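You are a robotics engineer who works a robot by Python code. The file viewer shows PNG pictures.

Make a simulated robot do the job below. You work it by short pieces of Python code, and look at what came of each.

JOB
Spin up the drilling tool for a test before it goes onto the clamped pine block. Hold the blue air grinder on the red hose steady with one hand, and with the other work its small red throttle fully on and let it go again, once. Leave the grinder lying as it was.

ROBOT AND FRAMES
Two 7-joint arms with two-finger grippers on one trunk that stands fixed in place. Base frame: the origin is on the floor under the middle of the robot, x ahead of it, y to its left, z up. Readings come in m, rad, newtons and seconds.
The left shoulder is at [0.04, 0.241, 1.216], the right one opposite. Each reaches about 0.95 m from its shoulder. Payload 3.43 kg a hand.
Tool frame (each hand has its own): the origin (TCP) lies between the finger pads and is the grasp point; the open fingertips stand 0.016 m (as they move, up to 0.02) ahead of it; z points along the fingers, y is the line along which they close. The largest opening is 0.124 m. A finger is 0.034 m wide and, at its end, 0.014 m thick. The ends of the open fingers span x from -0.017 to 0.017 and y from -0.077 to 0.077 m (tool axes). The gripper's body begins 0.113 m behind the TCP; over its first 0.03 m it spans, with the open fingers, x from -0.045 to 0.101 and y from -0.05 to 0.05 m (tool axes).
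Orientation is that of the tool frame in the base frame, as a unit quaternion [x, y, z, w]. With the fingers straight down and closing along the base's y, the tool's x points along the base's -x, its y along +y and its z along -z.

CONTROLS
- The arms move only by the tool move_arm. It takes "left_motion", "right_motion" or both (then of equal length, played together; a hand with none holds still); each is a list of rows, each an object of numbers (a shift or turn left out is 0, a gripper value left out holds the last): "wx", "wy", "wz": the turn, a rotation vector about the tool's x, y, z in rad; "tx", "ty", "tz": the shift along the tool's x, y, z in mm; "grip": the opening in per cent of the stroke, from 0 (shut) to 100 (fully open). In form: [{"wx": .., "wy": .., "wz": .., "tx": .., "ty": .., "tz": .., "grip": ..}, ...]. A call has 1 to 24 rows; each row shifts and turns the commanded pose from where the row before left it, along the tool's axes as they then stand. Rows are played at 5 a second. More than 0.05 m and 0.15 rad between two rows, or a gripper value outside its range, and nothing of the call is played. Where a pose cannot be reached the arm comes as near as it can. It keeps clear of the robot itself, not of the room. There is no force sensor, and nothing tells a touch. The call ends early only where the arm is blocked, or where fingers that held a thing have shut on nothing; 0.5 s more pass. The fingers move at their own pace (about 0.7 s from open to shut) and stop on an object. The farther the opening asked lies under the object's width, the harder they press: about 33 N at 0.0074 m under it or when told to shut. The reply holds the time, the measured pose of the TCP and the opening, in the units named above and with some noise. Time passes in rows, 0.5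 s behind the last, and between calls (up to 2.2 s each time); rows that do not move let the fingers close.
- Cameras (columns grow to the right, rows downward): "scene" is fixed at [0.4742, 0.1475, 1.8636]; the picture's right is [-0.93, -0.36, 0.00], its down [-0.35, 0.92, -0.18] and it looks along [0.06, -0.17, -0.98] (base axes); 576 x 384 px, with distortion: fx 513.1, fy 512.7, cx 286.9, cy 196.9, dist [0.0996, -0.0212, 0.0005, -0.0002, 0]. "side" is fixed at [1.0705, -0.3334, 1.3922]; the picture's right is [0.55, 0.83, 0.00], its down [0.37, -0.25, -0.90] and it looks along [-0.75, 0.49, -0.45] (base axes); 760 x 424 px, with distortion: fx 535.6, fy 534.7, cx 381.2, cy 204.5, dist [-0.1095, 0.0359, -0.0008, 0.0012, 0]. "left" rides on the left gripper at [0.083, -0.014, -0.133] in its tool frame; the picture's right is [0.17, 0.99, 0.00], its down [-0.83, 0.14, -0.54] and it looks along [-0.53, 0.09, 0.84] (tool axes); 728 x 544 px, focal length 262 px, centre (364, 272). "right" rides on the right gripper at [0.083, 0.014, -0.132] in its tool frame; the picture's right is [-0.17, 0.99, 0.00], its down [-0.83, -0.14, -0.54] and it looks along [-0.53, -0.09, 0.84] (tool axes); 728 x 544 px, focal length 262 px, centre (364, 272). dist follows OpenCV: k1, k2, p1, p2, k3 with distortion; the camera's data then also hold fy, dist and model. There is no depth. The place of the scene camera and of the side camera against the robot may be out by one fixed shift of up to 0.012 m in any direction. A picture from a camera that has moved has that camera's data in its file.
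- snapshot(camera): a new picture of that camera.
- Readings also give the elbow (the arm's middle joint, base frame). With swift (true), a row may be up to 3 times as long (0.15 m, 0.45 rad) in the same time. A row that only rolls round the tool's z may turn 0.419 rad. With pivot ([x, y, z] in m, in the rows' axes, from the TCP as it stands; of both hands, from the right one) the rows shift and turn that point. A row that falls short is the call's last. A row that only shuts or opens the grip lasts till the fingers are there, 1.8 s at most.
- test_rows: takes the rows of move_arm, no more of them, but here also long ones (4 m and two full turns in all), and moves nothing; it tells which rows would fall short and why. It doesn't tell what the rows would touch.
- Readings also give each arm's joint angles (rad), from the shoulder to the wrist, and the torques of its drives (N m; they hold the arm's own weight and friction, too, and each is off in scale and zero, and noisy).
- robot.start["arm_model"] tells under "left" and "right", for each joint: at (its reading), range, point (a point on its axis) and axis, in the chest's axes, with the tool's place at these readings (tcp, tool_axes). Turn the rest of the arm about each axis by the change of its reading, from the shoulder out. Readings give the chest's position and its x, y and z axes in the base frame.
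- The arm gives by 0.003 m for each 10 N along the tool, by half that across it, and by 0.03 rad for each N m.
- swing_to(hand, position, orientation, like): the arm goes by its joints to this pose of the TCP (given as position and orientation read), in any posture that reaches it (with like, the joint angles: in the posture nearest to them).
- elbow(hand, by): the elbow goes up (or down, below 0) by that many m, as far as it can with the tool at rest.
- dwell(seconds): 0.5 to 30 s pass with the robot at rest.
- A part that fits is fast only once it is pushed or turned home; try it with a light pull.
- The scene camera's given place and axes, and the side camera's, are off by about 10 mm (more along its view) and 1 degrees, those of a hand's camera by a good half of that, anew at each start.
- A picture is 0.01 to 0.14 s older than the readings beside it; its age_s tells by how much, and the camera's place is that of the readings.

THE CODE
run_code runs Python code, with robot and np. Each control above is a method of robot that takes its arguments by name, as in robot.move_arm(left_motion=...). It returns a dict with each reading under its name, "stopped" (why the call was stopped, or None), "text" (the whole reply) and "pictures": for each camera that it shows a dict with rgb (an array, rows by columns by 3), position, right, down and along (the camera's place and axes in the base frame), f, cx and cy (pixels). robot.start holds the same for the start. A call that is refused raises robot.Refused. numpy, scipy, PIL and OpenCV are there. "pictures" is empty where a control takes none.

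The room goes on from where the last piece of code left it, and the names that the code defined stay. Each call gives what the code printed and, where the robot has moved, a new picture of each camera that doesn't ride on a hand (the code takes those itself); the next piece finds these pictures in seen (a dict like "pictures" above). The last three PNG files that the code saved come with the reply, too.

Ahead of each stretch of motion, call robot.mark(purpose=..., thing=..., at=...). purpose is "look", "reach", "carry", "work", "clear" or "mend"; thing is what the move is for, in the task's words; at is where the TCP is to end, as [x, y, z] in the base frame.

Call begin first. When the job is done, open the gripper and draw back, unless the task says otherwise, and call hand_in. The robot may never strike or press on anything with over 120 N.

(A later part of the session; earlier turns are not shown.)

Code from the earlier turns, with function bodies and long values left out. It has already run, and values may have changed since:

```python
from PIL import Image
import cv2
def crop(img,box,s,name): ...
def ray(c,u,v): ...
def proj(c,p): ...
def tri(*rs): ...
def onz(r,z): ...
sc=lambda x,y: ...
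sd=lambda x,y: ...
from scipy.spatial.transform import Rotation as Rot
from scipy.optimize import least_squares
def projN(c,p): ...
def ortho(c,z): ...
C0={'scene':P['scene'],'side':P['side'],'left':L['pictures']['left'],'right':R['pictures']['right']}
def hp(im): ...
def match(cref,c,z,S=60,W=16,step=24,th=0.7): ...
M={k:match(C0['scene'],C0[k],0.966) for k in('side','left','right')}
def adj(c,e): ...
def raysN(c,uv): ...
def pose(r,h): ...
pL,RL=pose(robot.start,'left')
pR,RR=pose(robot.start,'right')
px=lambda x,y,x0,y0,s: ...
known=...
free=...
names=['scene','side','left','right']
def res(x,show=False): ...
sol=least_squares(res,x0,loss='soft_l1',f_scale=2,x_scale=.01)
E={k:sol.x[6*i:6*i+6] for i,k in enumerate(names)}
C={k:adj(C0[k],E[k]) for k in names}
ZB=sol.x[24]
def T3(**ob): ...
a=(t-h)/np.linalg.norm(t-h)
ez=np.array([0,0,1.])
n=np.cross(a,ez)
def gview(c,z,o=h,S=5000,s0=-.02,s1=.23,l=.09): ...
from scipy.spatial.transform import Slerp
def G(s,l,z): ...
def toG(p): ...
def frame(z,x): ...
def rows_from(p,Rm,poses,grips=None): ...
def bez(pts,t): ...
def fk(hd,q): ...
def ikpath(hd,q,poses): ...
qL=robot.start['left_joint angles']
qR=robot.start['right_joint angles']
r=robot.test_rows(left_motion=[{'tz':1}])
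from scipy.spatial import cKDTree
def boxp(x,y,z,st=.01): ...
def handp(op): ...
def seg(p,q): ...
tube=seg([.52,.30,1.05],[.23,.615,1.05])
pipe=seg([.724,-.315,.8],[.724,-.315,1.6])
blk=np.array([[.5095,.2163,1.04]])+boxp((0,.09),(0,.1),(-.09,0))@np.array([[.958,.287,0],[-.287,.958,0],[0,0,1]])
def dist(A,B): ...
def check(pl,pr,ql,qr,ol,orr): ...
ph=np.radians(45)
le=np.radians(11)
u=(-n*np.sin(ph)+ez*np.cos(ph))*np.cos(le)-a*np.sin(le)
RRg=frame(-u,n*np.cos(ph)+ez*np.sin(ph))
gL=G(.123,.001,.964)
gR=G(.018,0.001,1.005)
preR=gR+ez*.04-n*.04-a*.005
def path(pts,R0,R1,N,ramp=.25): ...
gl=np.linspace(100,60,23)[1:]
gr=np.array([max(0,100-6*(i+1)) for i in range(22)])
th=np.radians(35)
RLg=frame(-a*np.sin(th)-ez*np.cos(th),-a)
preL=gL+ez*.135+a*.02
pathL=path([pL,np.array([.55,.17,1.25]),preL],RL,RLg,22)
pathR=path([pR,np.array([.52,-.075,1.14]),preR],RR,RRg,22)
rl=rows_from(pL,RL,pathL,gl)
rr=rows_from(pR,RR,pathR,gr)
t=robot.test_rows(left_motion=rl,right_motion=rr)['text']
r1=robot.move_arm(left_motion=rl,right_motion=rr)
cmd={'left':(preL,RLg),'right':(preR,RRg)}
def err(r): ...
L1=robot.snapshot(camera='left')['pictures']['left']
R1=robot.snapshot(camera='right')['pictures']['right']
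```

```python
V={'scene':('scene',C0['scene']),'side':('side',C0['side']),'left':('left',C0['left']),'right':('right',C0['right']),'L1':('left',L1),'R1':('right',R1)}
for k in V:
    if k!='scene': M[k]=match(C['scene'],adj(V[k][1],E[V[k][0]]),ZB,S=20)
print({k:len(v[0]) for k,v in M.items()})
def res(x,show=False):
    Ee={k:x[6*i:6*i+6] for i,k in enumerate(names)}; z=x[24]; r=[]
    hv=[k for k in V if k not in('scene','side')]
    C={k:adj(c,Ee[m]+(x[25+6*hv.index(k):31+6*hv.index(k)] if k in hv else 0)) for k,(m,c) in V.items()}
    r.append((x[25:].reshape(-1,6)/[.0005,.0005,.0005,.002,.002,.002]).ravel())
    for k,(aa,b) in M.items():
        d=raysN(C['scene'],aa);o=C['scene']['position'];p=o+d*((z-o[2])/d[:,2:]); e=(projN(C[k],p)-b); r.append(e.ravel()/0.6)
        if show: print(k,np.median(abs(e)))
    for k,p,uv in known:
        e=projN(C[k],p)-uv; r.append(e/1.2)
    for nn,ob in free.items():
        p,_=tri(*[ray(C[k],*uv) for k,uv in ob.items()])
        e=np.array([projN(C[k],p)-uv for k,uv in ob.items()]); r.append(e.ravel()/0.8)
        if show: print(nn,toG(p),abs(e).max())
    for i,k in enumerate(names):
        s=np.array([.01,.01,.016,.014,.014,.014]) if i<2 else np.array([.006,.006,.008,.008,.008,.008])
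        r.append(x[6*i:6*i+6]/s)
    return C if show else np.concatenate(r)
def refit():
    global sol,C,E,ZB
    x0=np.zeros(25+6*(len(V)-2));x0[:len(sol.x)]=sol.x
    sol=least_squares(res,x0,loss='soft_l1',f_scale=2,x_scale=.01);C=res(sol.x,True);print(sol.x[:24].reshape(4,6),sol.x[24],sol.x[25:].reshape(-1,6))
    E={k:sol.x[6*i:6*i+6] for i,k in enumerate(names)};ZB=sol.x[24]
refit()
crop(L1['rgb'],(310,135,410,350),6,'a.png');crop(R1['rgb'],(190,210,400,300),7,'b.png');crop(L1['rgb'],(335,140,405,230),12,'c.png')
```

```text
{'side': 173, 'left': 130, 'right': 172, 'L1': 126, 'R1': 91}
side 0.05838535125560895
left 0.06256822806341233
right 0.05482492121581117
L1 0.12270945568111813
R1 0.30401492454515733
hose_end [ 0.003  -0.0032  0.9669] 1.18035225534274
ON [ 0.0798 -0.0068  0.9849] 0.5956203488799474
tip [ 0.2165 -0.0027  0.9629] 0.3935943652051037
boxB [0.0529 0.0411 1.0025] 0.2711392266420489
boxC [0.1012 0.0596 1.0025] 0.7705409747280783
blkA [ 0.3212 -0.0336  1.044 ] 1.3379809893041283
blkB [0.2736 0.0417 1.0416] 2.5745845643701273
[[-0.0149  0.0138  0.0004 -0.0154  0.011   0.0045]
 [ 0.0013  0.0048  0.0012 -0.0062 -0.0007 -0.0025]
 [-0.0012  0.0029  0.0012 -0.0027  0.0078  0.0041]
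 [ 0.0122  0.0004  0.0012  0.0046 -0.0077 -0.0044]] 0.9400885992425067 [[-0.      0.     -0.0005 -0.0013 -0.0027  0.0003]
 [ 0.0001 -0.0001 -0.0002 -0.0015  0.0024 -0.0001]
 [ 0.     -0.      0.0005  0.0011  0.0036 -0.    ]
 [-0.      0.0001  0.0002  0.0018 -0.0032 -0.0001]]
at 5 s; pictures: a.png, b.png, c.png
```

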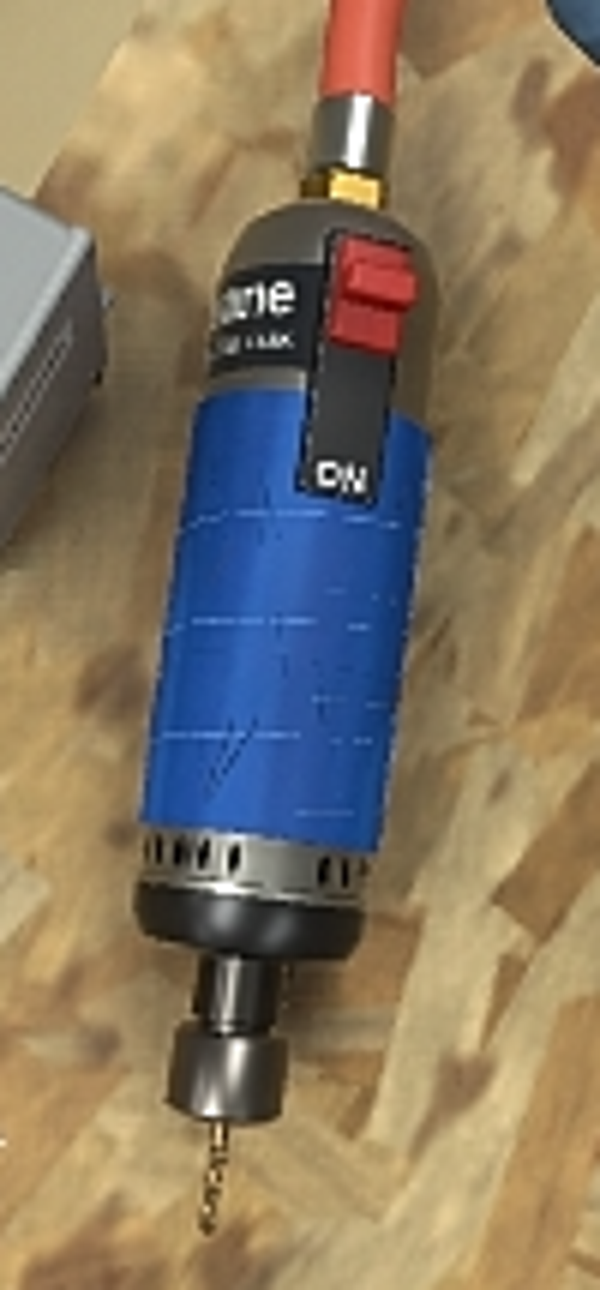

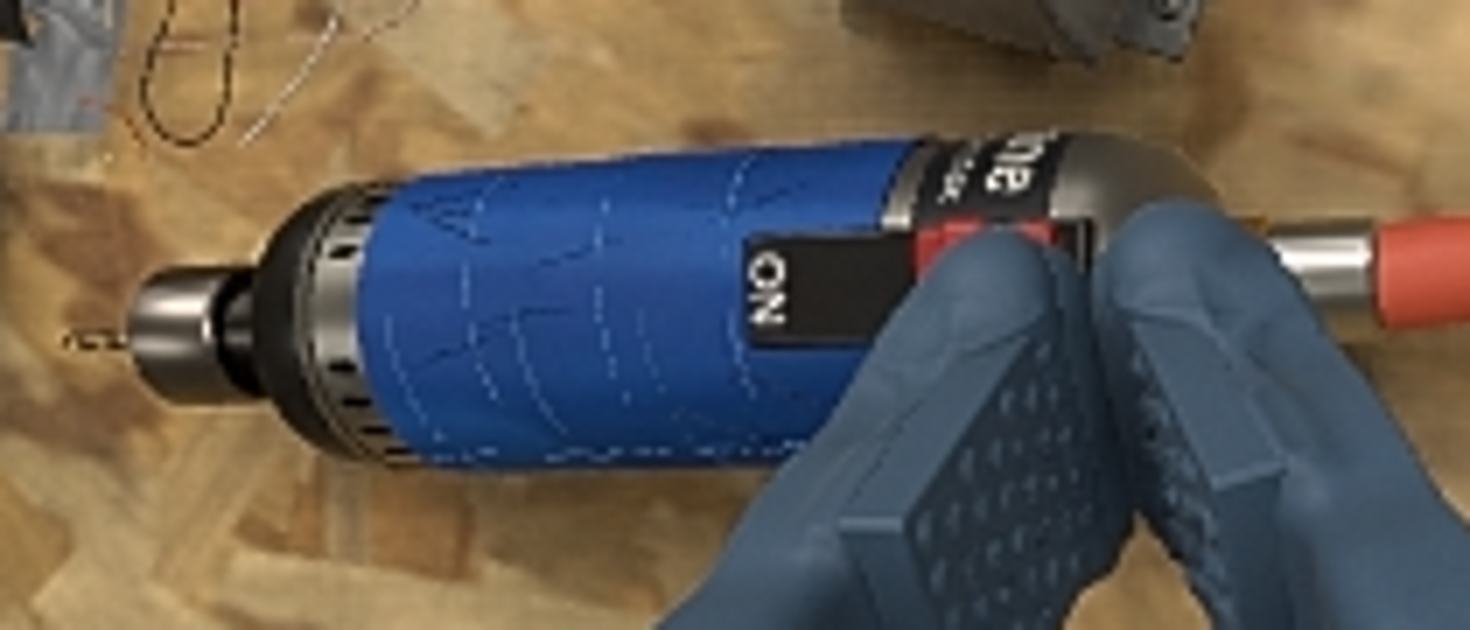

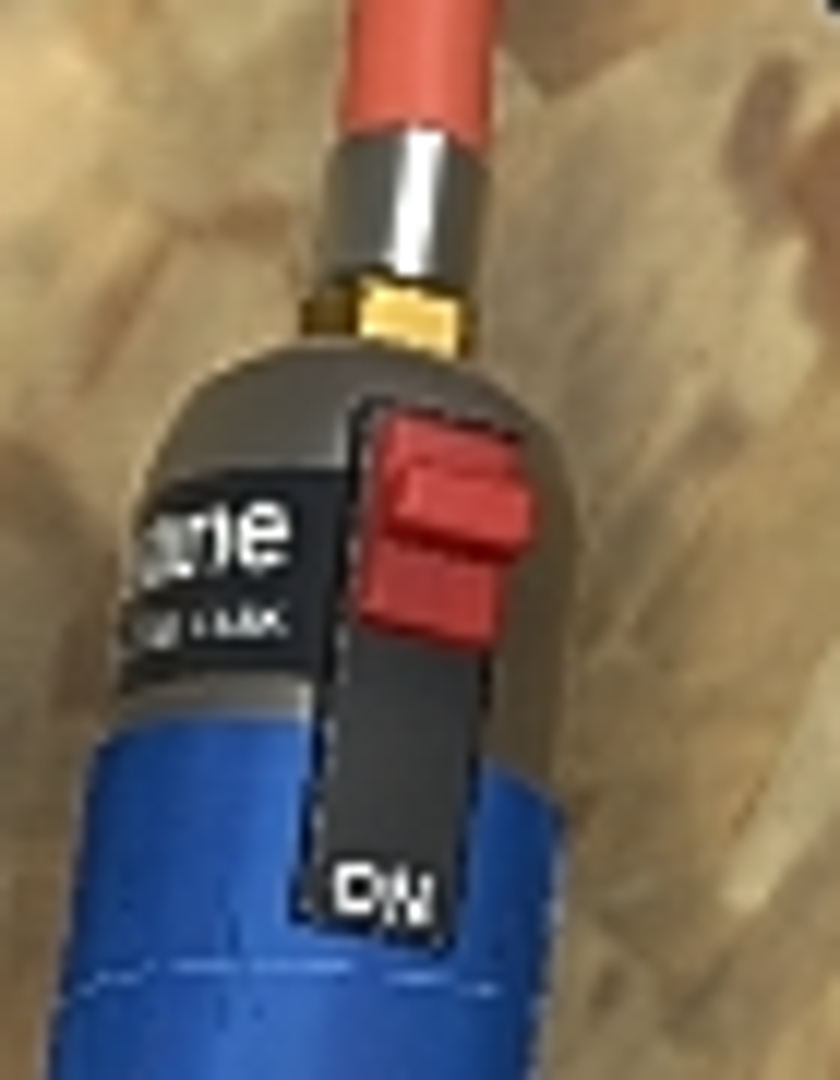

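```python
la=lambda x,y:px(x,y,310,135,6);rb=lambda x,y:px(x,y,190,210,7);lc=lambda x,y:px(x,y,335,140,12);sb=lambda x,y:px(x,y,440,240,7)
free['ON'].update(L1=lc(385,895),R1=rb(769,290));free['tip'].update(L1=la(206,1236),R1=rb(62,342))
free.pop('hose_end');free.pop('blkB')
refit()
def TG(**ob): p,e=T3(**ob);return toG(p),np.round(e,4)
print('hose',TG(L1=la(355,98),R1=rb(1372,272),side=sb(428,822)))
print('collet',TG(L1=la(226,1075),R1=rb(185,335),scene=px(600,800,120,130,7)))
print('trackFL',TG(L1=lc(312,925),R1=rb(746,237),side=sb(432,430)))
print('trackFR',TG(L1=lc(452,950),R1=rb(750,342),side=sb(355,432)))
print('trackRL',TG(L1=lc(368,398),R1=rb(1094,220),side=sb(445,598)))
print('ridge front L',TG(L1=lc(395,522),side=sb(430,492)));print('ridge front R',TG(L1=lc(527,545),side=sb(360,494)))
print('ridge rear L',TG(L1=lc(402,463),side=sb(432,514)));print('ridge rear R',TG(L1=lc(533,485),side=sb(360,516)))
print('base rear L',TG(L1=lc(390,412),side=sb(436,565)));print('base rear R',TG(L1=lc(520,435),side=sb(364,567)))
for x,y in((196,400),(433,430),(139,820),(383,848)): print(toG(onz(ray(C['L1'],*la(x,y)),ZB+.0225)))
def elbow_sim(hd,q,by):
    p0,Q0,j=fk(hd,q);zt=j[3][2]+by;q=np.array(q,float)
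    for z in np.linspace(j[3][2],zt,10):
        f=lambda q:(lambda r:np.r_[r[0]-p0,.3*Rot.from_matrix(r[1]@Q0.T).as_rotvec(),r[2][3][2]-z])(fk(hd,q))
        q=least_squares(f,q).x
    return q
gL=G(.125,-.003,ZB+.0275)
for by in(.08,.12,.15,.18):
    q=elbow_sim('left',r1['left_joint angles'],by);Q,_=ikpath('left',q,path([preL,gL],RLg,RLg,10));jl=fk('left',Q[-1])[2]
    print(by,Q[-1],jl[3],jl[4],dist(seg(jl[3],jl[5]),tube)-.08)
print(dist(gL+handp(.05)@RLg.T,blk))
```

```text
side 0.06158579842909262
left 0.05906931845665042
right 0.056487501471991663
L1 0.11886033908066906
R1 0.30264731523203636
ON [ 0.0799 -0.0069  0.9848] 0.6112581784234976
tip [ 0.2167 -0.0026  0.9629] 0.480809304318484
boxB [0.0529 0.0411 1.0025] 0.28087237071042637
boxC [0.1012 0.0596 1.0025] 0.7653182740609168
blkA [ 0.3212 -0.0336  1.044 ] 1.3698906059464662
[[-0.0155  0.0136  0.0004 -0.0156  0.0116  0.0045]
 [ 0.0013  0.0047  0.0014 -0.0063 -0.0008 -0.0025]
 [-0.0012  0.0028  0.0012 -0.0028  0.0079  0.0042]
 [ 0.0122  0.0005  0.0011  0.0047 -0.0077 -0.0044]] 0.940109000052995 [[-0.      0.     -0.0005 -0.0012 -0.0027  0.0003]
 [ 0.0001 -0.0001 -0.0003 -0.0014  0.0025 -0.0002]
 [ 0.     -0.      0.0005  0.001   0.0037 -0.    ]
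 [-0.      0.0001  0.0003  0.0017 -0.0033 -0.0001]]
hose (array([ 0.0045, -0.0023,  0.9663]), array([0.0012, 0.001 , 0.0002]))
collet (array([ 0.1874, -0.0027,  0.9676]), array([0.001 , 0.0013, 0.0003]))
trackFL (array([ 0.0839, -0.0001,  0.9854]), array([0.0009, 0.0006, 0.0008]))
trackFR (array([ 0.0836, -0.0132,  0.9835]), array([0.0005, 0.001 , 0.0009]))
trackRL (array([ 0.037 , -0.    ,  0.9851]), array([0.0006, 0.0012, 0.0009]))
ridge front L (array([ 0.0524, -0.0027,  0.9962]), array([0.0001, 0.0001]))
ridge front R (array([ 0.0519, -0.0142,  0.995 ]), array([0.0001, 0.0001]))
ridge rear L (array([ 0.0471, -0.0027,  0.9957]), array([0., 0.]))
ridge rear R (array([ 0.0466, -0.0142,  0.9945]), array([0.0003, 0.0003]))
base rear L (array([ 0.0406, -0.0016,  0.9902]), array([0.0002, 0.0002]))
base rear R (array([ 0.0401, -0.0132,  0.9889]), array([0.0004, 0.0004]))
[0.0644 0.0205 0.9626]
[ 0.0627 -0.0245  0.9626]
[0.1435 0.0202 0.9626]
[ 0.1424 -0.0254  0.9626]
0.08 [ 1.3282  0.6587 -1.3426  1.5895 -2.223   1.2358 -0.1311] [0.341  0.442  1.1476] [0.4313 0.3774 1.1503] 0.02395973903562562
0.12 [ 1.4905  0.6727 -1.581   1.5895 -2.068   1.0713 -0.0349] [0.345  0.4457 1.1899] [0.4342 0.3801 1.1817] 0.04859200420899175
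0.15 [ 1.6116  0.6632 -1.7588  1.5895 -1.9519  0.948   0.0256] [0.3476 0.4432 1.2215] [0.4362 0.3783 1.2052] 0.057297805545880084
0.18 [ 1.73    0.6365 -1.9358  1.5895 -1.8289  0.8215  0.0758] [0.3498 0.4361 1.2532] [0.4378 0.373  1.2287] 0.06512351781532817
0.033993634332867194
at 5 s; pictures: none, as the robot has not moved
```

```python
gL=G(.125,-.0023,.9678)
robot.mark(purpose='reach',thing='blue air grinder',at=[float(v) for v in gL])
r2=robot.elbow(hand='left',by=0.14);print(r2['stopped'],r2['left_elbow']);err(r2)
pa=path([preL,gL+ez*.05+a*.004,gL],RLg,RLg,8,.35)
Q,_=ikpath('left',r2['left_joint angles'],pa);jl=fk('left',Q[-1])[2];cl=dist(seg(jl[3],jl[5]),tube)-.08;print(cl)
assert cl>.035
r3=robot.move_arm(left_motion=rows_from(preL,RLg,pa,list(np.linspace(60,52,8))));cmd['left']=(gL,RLg);print(r3['text']);err(r3)
L2=robot.snapshot(camera='left')['pictures']['left'];R2=robot.snapshot(camera='right')['pictures']['right']
Image.fromarray(np.hstack([L2['rgb'],R2['rgb']])).save('c.png')
```

```text
None [0.3295, 0.4588, 1.2753]
left G [0.1428 0.     1.0976] dp [-0.0005 -0.0009 -0.0014] dr [0.0011 0.0002 0.0018]
right G [ 0.0122 -0.0401  1.0437] dp [-0.0001 -0.0014 -0.0013] dr [ 0.0012  0.0008 -0.0053]
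0.05393571735265652
clock: 8.7
left_position: [0.6775, 0.1085, 0.9677]
left_orientation: [0.893, -0.335, 0.281, 0.106]
left_opening: 0.0644
left_joint angles: [1.555, 0.665, -1.676, 1.581, -2.0, 1.009, -0.009]
left_joint torques: [23.58, 0.39, 10.68, 1.29, -0.29, -0.56, 0.18]
left_elbow: [0.3446, 0.4428, 1.2044]
right_position: [0.7376, 0.0059, 1.0437]
right_orientation: [0.821, 0.416, 0.311, -0.238]
right_opening: 0.0001
right_joint angles: [1.318, 0.323, -1.061, 1.108, -1.991, 1.304, -0.675]
right_joint torques: [23.58, -0.19, 8.59, 2.81, 0.27, -0.48, -0.12]
right_elbow: [0.3897, -0.3316, 1.1424]
left joints allow a turn about the tool's z of: [2.967, -3.665]
chest position: [0.0001, 0.0006, 1.2148]
chest axes: [[1.0, 0.0, 0.0], [0.0, 1.0, 0.0], [0.0, 0.0, 1.0]]
left G [ 0.1249 -0.0025  0.9677] dp [-0.0001 -0.0002 -0.0001] dr [-0.0007 -0.0008 -0.0008]
right G [ 0.0121 -0.0402  1.0437] dp [-0.0001 -0.0015 -0.0013] dr [ 0.0012  0.0008 -0.0053]
at 9 s; pictures: scene, side, c.png
```

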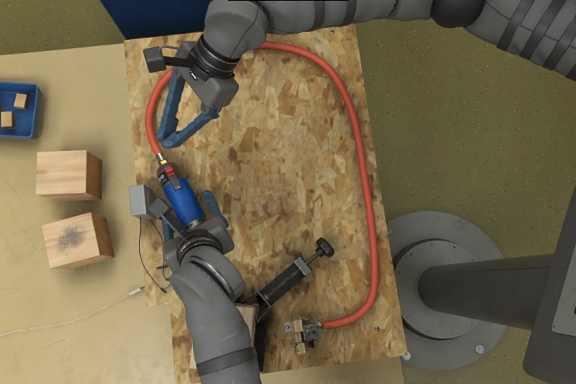

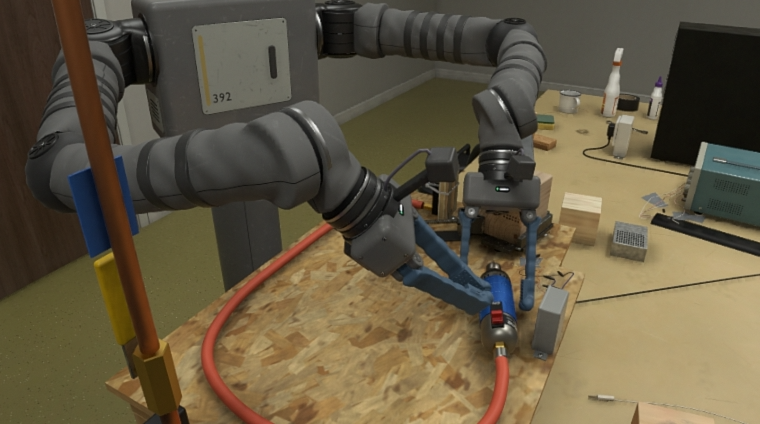

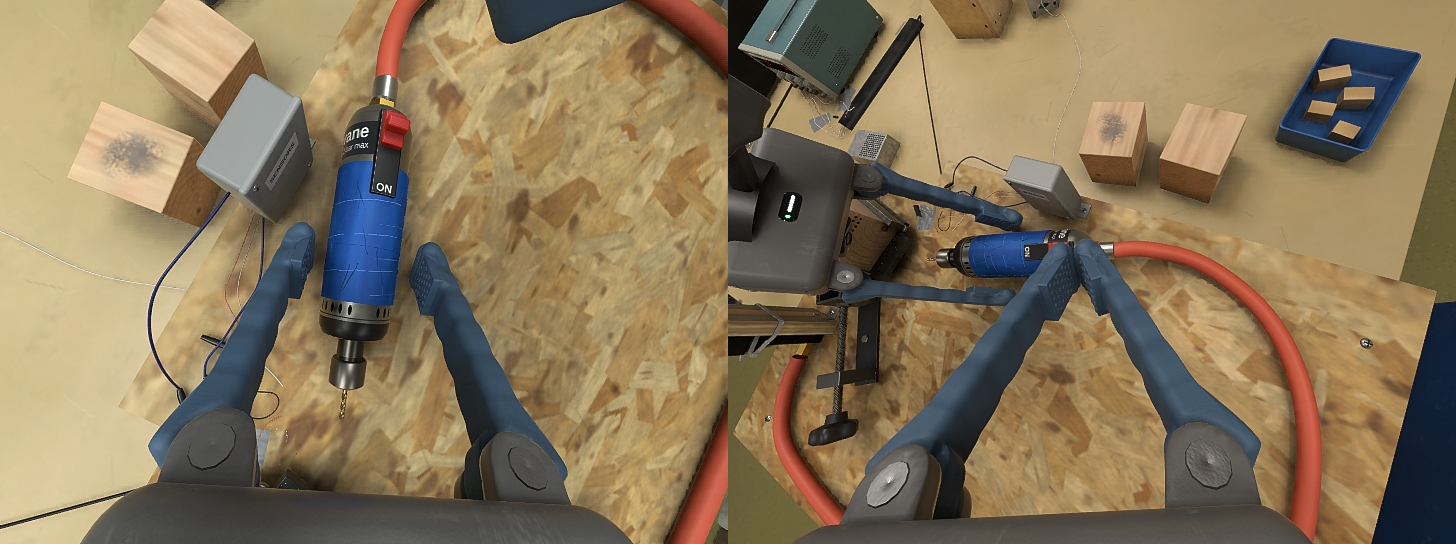

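```python
r4=robot.move_arm(left_motion=[{'grip':38},{'grip':26}]);print(r4['stopped'],r4['left_opening']);err(r4)
L3=robot.snapshot(camera='left')['pictures']['left'];R3=robot.snapshot(camera='right')['pictures']['right'];S3=robot.snapshot(camera='side')['pictures']['side'];T3s=robot.snapshot(camera='scene')['pictures']['scene']
V['L3']=('left',L3);M['L3']=match(C['scene'],adj(L3,E['left']),ZB,S=12);print(len(M['L3'][0]));refit()
def ov(c,box,s,p,Q,zc=.011,extra=()):
    im=cv2.resize(c['rgb'][box[1]:box[3],box[0]:box[2]],None,fx=s,fy=s,interpolation=cv2.INTER_CUBIC);im=np.clip(im*1.3,0,255).astype(np.uint8)
    for sx in(-1,1):
        for sy in(-1,1):
            q=p+Q@[sx*.010,sy*.007,zc];u=(projN(c,q)+.5-box[:2])*s
            cv2.circle(im,tuple(int(v) for v in u),int(s*c['f']*.007/((q-c['position'])@c['along'])),(0,255,0) if sx<0 else (255,255,0),1)
    for q in extra:
        u=(projN(c,q)+.5-box[:2])*s;cv2.circle(im,tuple(int(v) for v in u),2,(0,255,255),-1)
    return im
p,Q=pose(r1,'right')
Image.fromarray(np.vstack([np.hstack([ov(C['L1'],(385,80,475,170),7,p,Q),ov(C['R1'],(305,225,395,315),7,p,Q)]),np.hstack([ov(adj(S3,E['side']),(455,275,518,338),10,p,Q),ov(adj(T3s,E['scene']),(140,110,203,173),10,p,Q)])])).save('a.png')
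crop(np.hstack([L2['rgb'][60:430,290:450],L3['rgb'][60:430,290:450]]),(0,0,320,370),3,'b.png');crop(L3['rgb'],(350,90,430,210),10,'c.png')
```

```text
None 0.0439
left G [ 0.1251 -0.0023  0.9674] dp [-0.0001  0.0001 -0.0004] dr [ 0.001  -0.0014 -0.0002]
right G [ 0.0121 -0.0401  1.0436] dp [-0.     -0.0014 -0.0014] dr [ 0.0012  0.0008 -0.0053]
124
side 0.04914515517199902
left 0.04584175928125944
right 0.05034810148575275
L1 0.10234749556585143
R1 0.3043775668878368
L3 0.11731631115186758
ON [ 0.08   -0.0065  0.9845] 0.5618032026939659
tip [ 0.217  -0.0023  0.9624] 0.4885813163032253
boxB [0.053  0.0415 1.0021] 0.2928740121363944
boxC [0.1013 0.06   1.0021] 0.7551793458222278
blkA [ 0.3216 -0.0336  1.0436] 1.359409626923025
[[-0.0121  0.0136 -0.0001 -0.016   0.008   0.004 ]
 [ 0.0023  0.0053  0.001  -0.0059 -0.0017 -0.0026]
 [-0.0011  0.0017  0.0011 -0.0052  0.0087  0.003 ]
 [ 0.0122 -0.      0.0012  0.0043 -0.0075 -0.0052]] 0.9396400693776124 [[-0.      0.     -0.0004 -0.0003 -0.0031  0.0006]
 [ 0.0001 -0.0001 -0.0003 -0.0016  0.0025 -0.    ]
 [-0.0003  0.0006  0.0004  0.0017  0.0019  0.0007]
 [-0.      0.0001  0.0003  0.0019 -0.0033 -0.0003]
 [ 0.0003 -0.0006 -0.     -0.0017  0.0013 -0.0011]]
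at 10 s; pictures: scene, side, a.png, b.png, c.png
```

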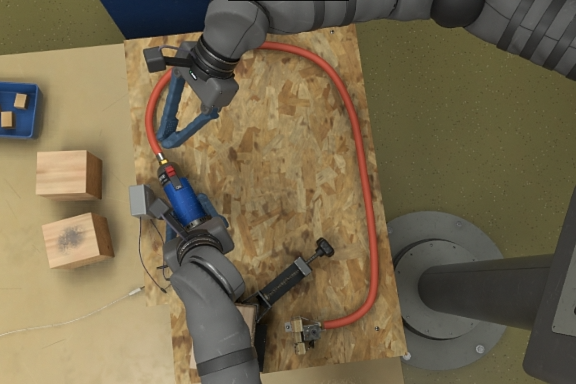

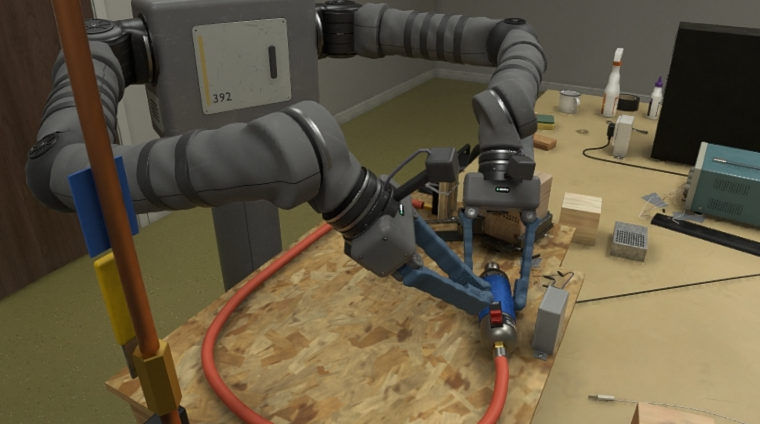

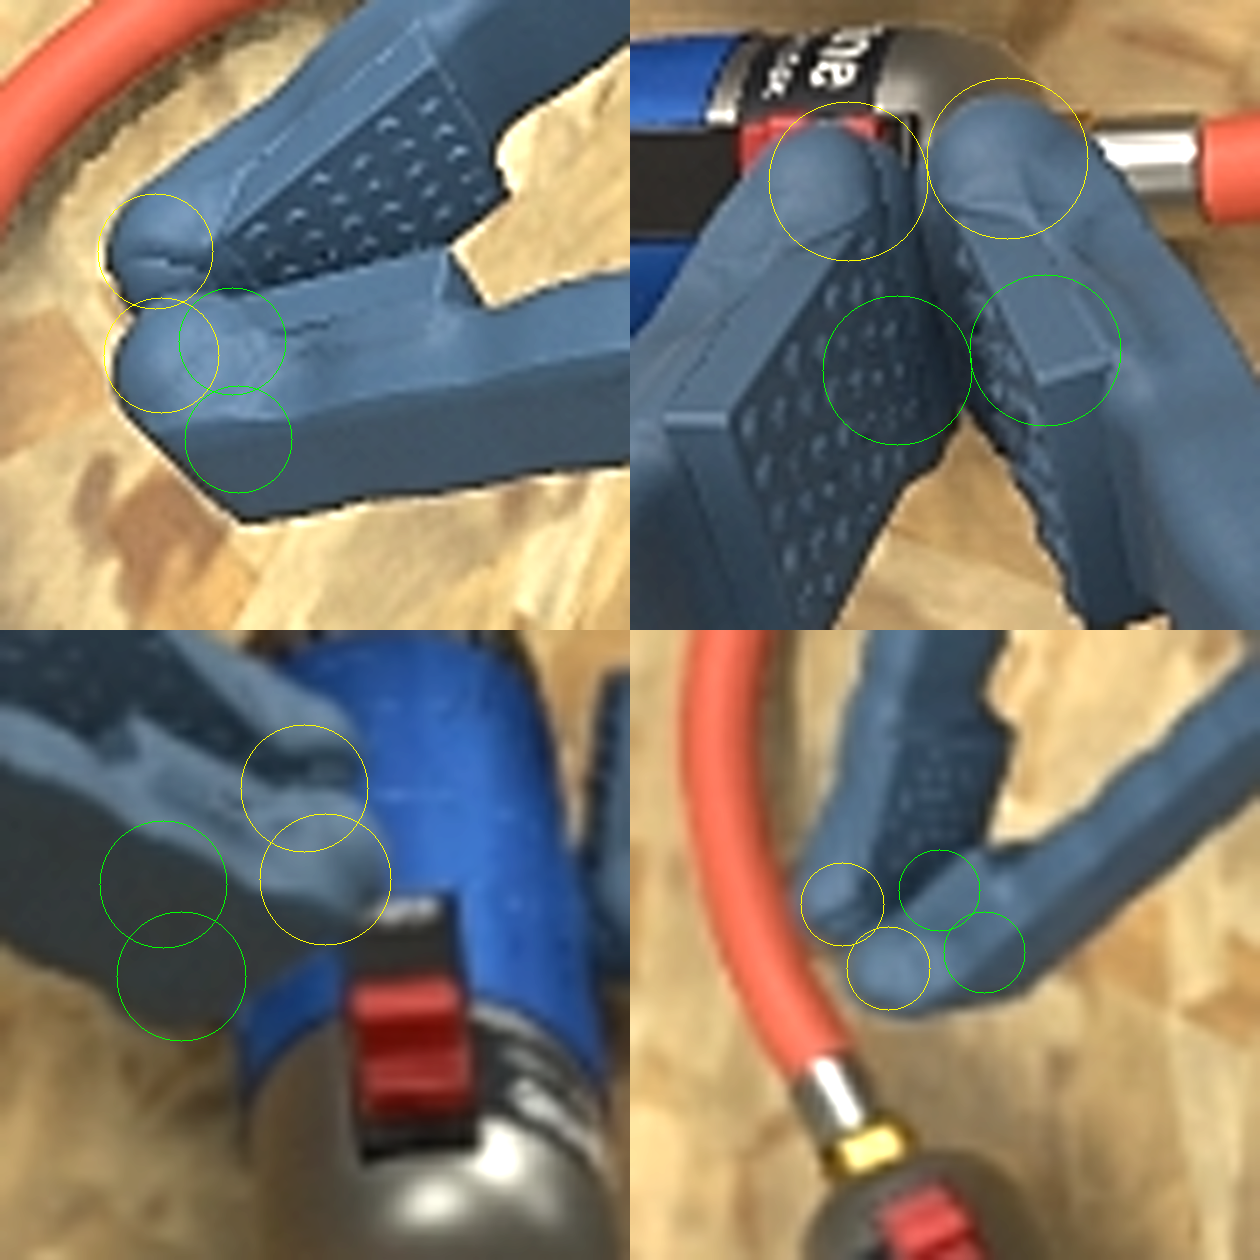

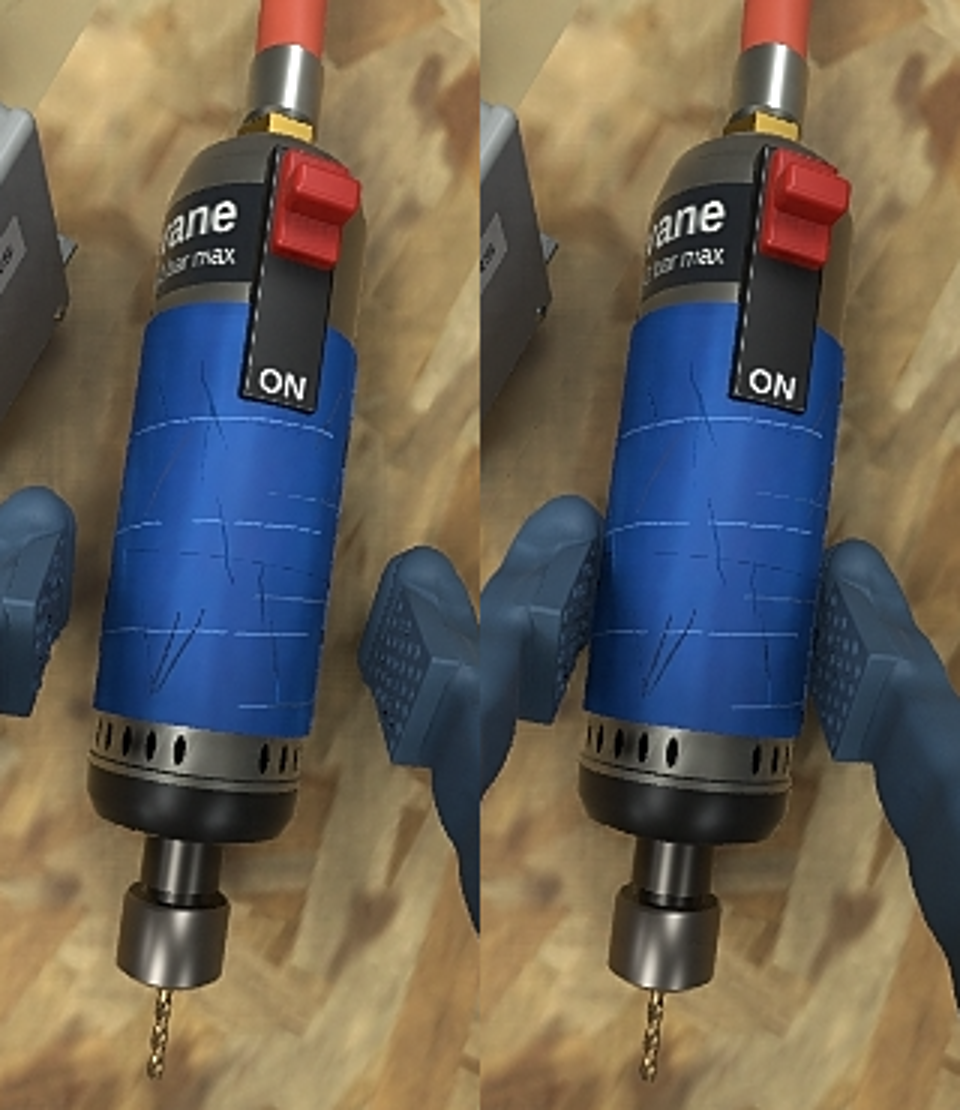

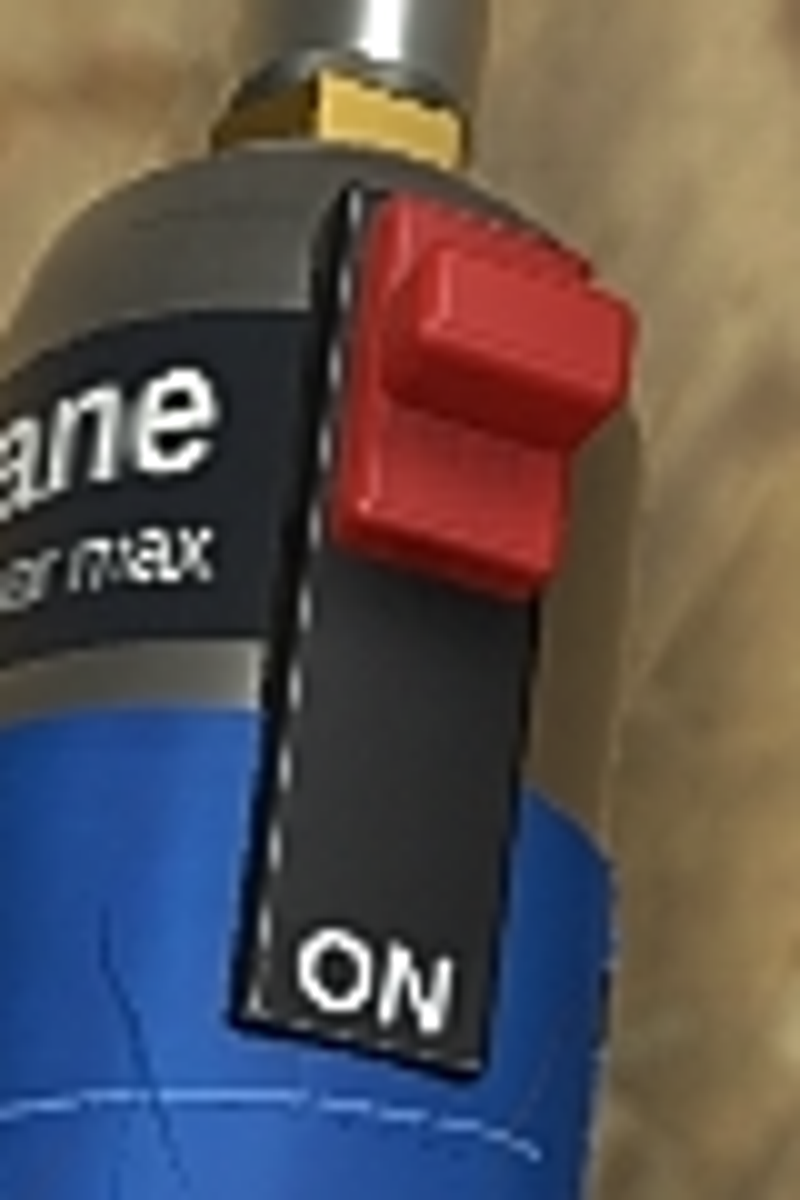

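```python
C['S3']=adj(S3,E['side']);C['T3']=adj(T3s,E['scene']);C['R3']=adj(R3,E['right']+sol.x[43:49])
p,Q=pose(r1,'right')
f=lambda v:np.r_[projN(C['L1'],p+Q@(v*[1,-1,1]))-px(243,523,385,80,7),projN(C['S3'],p+Q@v)-px(205,402,455,275,10),projN(C['T3'],p+Q@v)-px(380,365,140,110,10)]
s_=least_squares(f,[-.015,.014,.014],x_scale=.01);print(s_.x,s_.fun)
ld=lambda x,y:px(x,y,350,90,10);se=lambda x,y:px(x,y-630,455,275,10)
print('ON',TG(L3=ld(375,978),S3=se(402,912)))
print('ridge FL',TG(L3=ld(425,330),S3=se(456,982)),'FR',TG(L3=ld(622,385),S3=se(356,985)))
print('base RL',TG(L3=ld(392,198),S3=se(465,1080)),'RR',TG(L3=ld(585,262),S3=se(362,1084)))
print('base F',toG(onz(ray(C['L3'],*ld(455,538)),.9895)),'track F',toG(onz(ray(C['L3'],*ld(365,1048)),.9845)))
ph=np.radians(42);le=np.radians(6)
u=(-n*np.sin(ph)+ez*np.cos(ph))*np.cos(le)-a*np.sin(le)
RRp=frame(-u,ez);Gm=np.stack([a,n,ez])
for v in([-.01,-.007,.011],[-.01,.007,.011],s_.x*[1,-1,1]): print(Gm@RRp@v)
ball=RRp@[-.01,-.007,.011]
gR=G(.024,-.008,.9935)-ball;print(toG(gR))
pa=path([preR,gR+ez*.018-a*.004,gR],RRg,RRp,7,.35)
print(robot.test_rows(right_motion=rows_from(preR,RRg,pa+[(gR+a*.033,RRp)]))['text'])
print(dist(gL+handp(.045)@RLg.T,gR+a*.03+handp(0)@RRp.T),ikpath('right',r4['right_joint angles'],pa)[0][-1])
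```

```text
[-0.0235  0.0026  0.0227] [-5.4315 -3.983  -5.5804  2.9625 -2.0556 -4.8682]
ON (array([ 0.0801, -0.0074,  0.9849]), array([0.0002, 0.0002]))
ridge FL (array([ 0.0516, -0.0037,  0.9965]), array([0.0003, 0.0003])) FR (array([ 0.0515, -0.0148,  0.9949]), array([0.0001, 0.0001]))
base RL (array([ 0.0411, -0.0022,  0.9903]), array([0., 0.])) RR (array([ 0.0412, -0.0136,  0.9884]), array([0.0004, 0.0004]))
base F [ 0.0579 -0.008   0.9895] track F [ 0.0838 -0.0076  0.9845]
[ 0.0069 -0.0011 -0.0149]
[-0.0069  0.0011 -0.0149]
[ 0.0022 -0.0024 -0.0326]
[ 0.0171 -0.0069  1.0084]
every row is in reach
0.015078702354829669 [ 1.3301  0.2234 -1.1352  1.0076 -2.0788  1.2376 -0.6993]
at 10 s; pictures: scene, side
```

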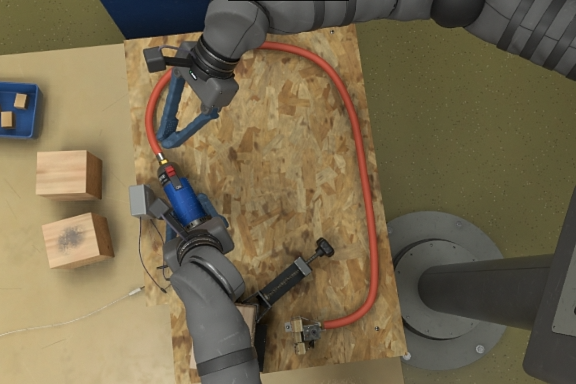

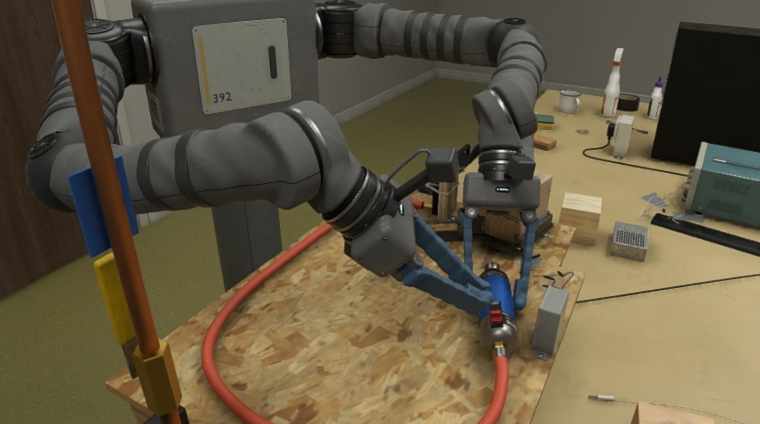

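```python
f=lambda v:np.r_[projN(C['L1'],p+Q@(v*[1,-1,1]))-px(243,523,385,80,7),projN(C['S3'],p+Q@v)-px(205,402,455,275,10),projN(C['T3'],p+Q@(v*[1,-1,1]))-px(380,365,140,110,10)]
s_=least_squares(f,[-.015,.014,.014],x_scale=.01);print(s_.x,s_.fun);print(Gm@RRp@(s_.x*[1,-1,1]),Gm@RRp@s_.x)
```

```text
[-0.0078  0.0191  0.0099] [ 0.173  -1.3346  0.1624  1.0656  0.6454  0.8991]
[ 0.019  -0.0021 -0.0126] [-0.0187  0.0039 -0.0126]
at 10 s; pictures: none, as the robot has not moved
```

```python
gR=G(.016,-.0072,1.0085)
p0,Q0=pose(r4,'right')
pa=path([p0,gR+ez*.018-a*.003,gR],Q0,RRp,7,.35)
robot.mark(purpose='reach',thing='small red throttle',at=[float(v) for v in gR])
r5=robot.move_arm(right_motion=rows_from(p0,Q0,pa));cmd['right']=(gR,RRp);print(r5['text']);err(r5)
def look(r,name='a.png'):
    cs={k:robot.snapshot(camera=k)['pictures'][k] for k in names}
    c={'left':adj(cs['left'],E['left']+sol.x[49:55]),'right':adj(cs['right'],E['right']+sol.x[43:49]),'side':adj(cs['side'],E['side']),'scene':adj(cs['scene'],E['scene'])}
    p,Q=pose(r,'right')
    Image.fromarray(np.vstack([np.hstack([ov(c['left'],(320,45,480,205),4,p,Q),ov(c['right'],(250,205,410,365),4,p,Q)]),np.hstack([ov(c['side'],(455,280,535,360),8,p,Q),ov(c['scene'],(130,130,210,210),8,p,Q)])])).save(name)
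    Image.fromarray(np.hstack([c['left']['rgb'],c['right']['rgb']])).save('c.png')
    return c
c5=look(r5)
```

```text
clock: 11.9
left_position: [0.6774, 0.1087, 0.9674]
left_orientation: [0.893, -0.334, 0.281, 0.107]
left_opening: 0.0439
left_joint angles: [1.553, 0.667, -1.674, 1.583, -2.002, 1.009, -0.007]
left_joint torques: [23.63, 0.78, 10.89, 1.32, -0.38, -0.84, 0.13]
left_elbow: [0.3446, 0.4428, 1.2044]
right_position: [0.7557, 0.0355, 1.0096]
right_orientation: [0.818, 0.448, 0.316, -0.174]
right_opening: 0.0001
right_joint angles: [1.333, 0.22, -1.141, 1.004, -2.077, 1.234, -0.691]
right_joint torques: [24.29, -1.25, 7.71, 2.72, 0.3, -0.43, -0.13]
right_elbow: [0.3967, -0.2911, 1.1448]
right joints allow a turn about the tool's z of: [4.014, -2.269]
chest position: [0.0001, 0.0006, 1.2148]
chest axes: [[1.0, 0.0, 0.0], [0.0, 1.0, 0.0], [0.0, 0.0, 1.0]]
left G [ 0.1251 -0.0024  0.9674] dp [-0.0002 -0.     -0.0004] dr [-0.002   0.0001 -0.0031]
right G [ 0.018  -0.006   1.0096] dp [-0.0007  0.0022  0.0011] dr [-0.0026 -0.001   0.0052]
at 12 s; pictures: scene, side, a.png, c.png
```

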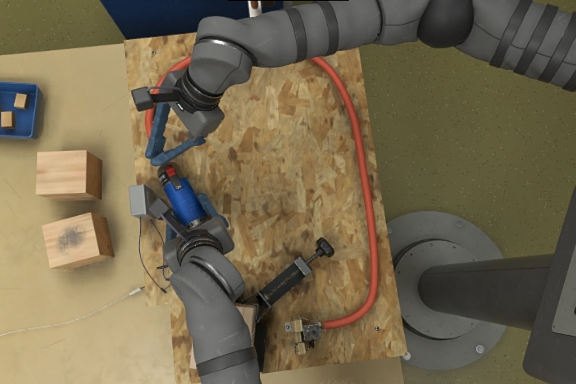

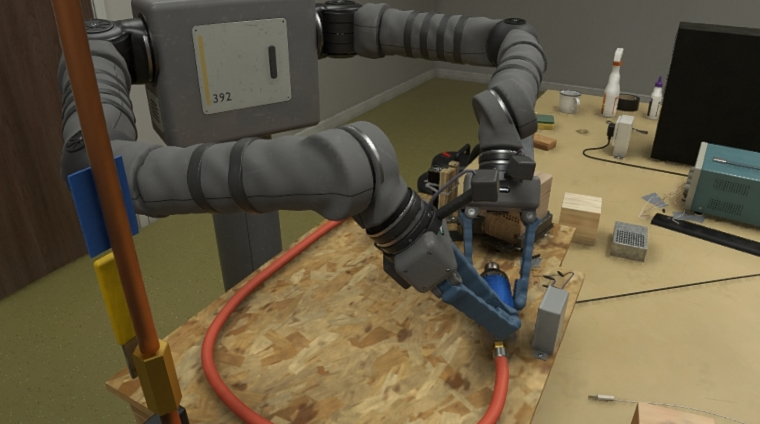

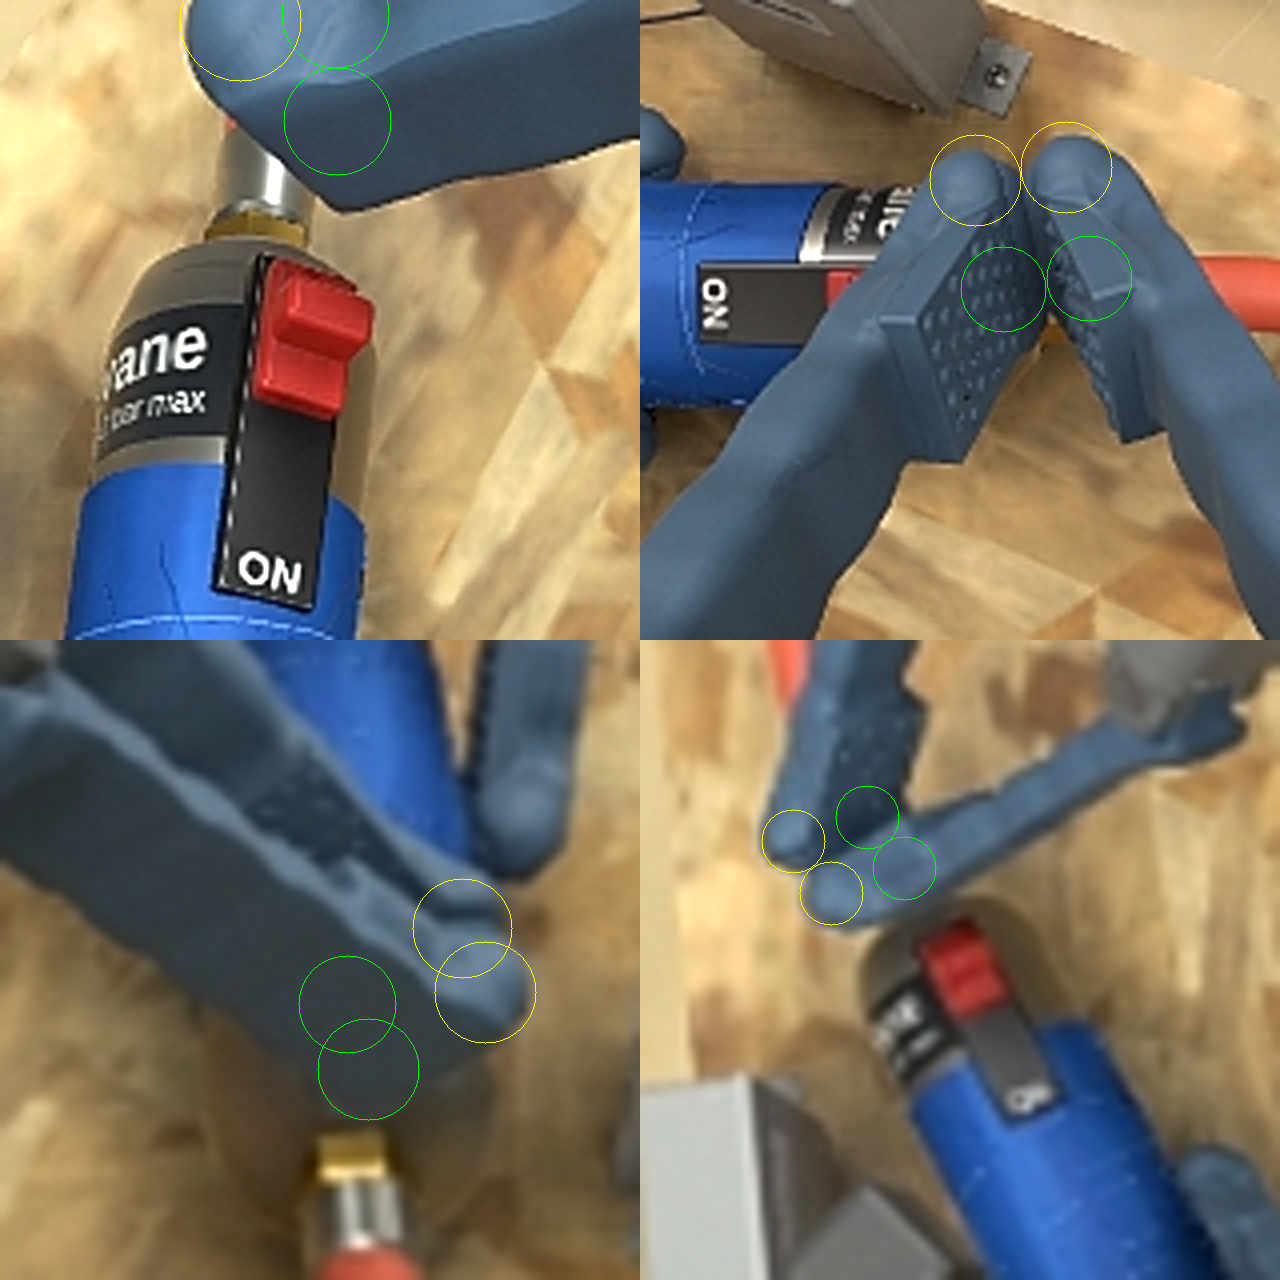

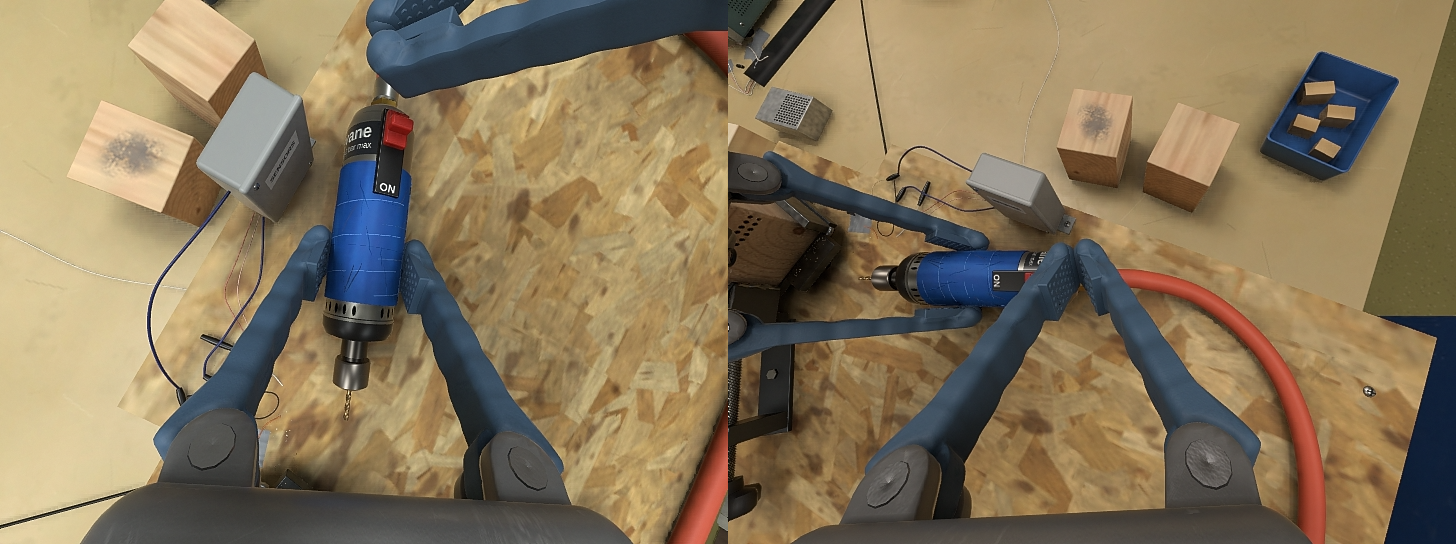

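```python
p5,Q5=pose(r5,'right')
f=lambda v:np.r_[projN(C['L1'],p+Q@(v*[1,-1,1]))-px(243,523,385,80,7),projN(C['S3'],p+Q@v)-px(205,402,455,275,10),projN(c5['left'],p5+Q5@(v*[1,-1,1]))-px(343,212,320,45,4)]
s_=least_squares(f,[-.015,.014,.014],x_scale=.01);print(s_.x,s_.fun);print(toG(p5+Q5@(s_.x*[1,-1,1])),toG(p5+Q5@s_.x))
im=np.mean([robot.snapshot(camera='side')['pictures']['side']['rgb'] for i in range(3)],0)
cc=dict(c5['side']);cc['rgb']=(255*(im/255)**.7).astype(np.uint8)
ex=[G(.011,l,z) for l,z in((-.0008,.9856),(-.0142,.9836),(-.0022,.9903),(-.0136,.9884),(-.0037,.9965),(-.0148,.9949))]
Image.fromarray(ov(cc,(470,305,530,360),16,p5,Q5,extra=ex)).save('a.png')
```

```text
[-0.0071  0.021   0.0089] [ 1.0384 -0.1494  0.2869  1.6072 -0.4389 -0.5302]
[ 0.0389 -0.0085  0.9983] [-0.0027 -0.0022  0.9982]
at 12 s; pictures: a.png
```

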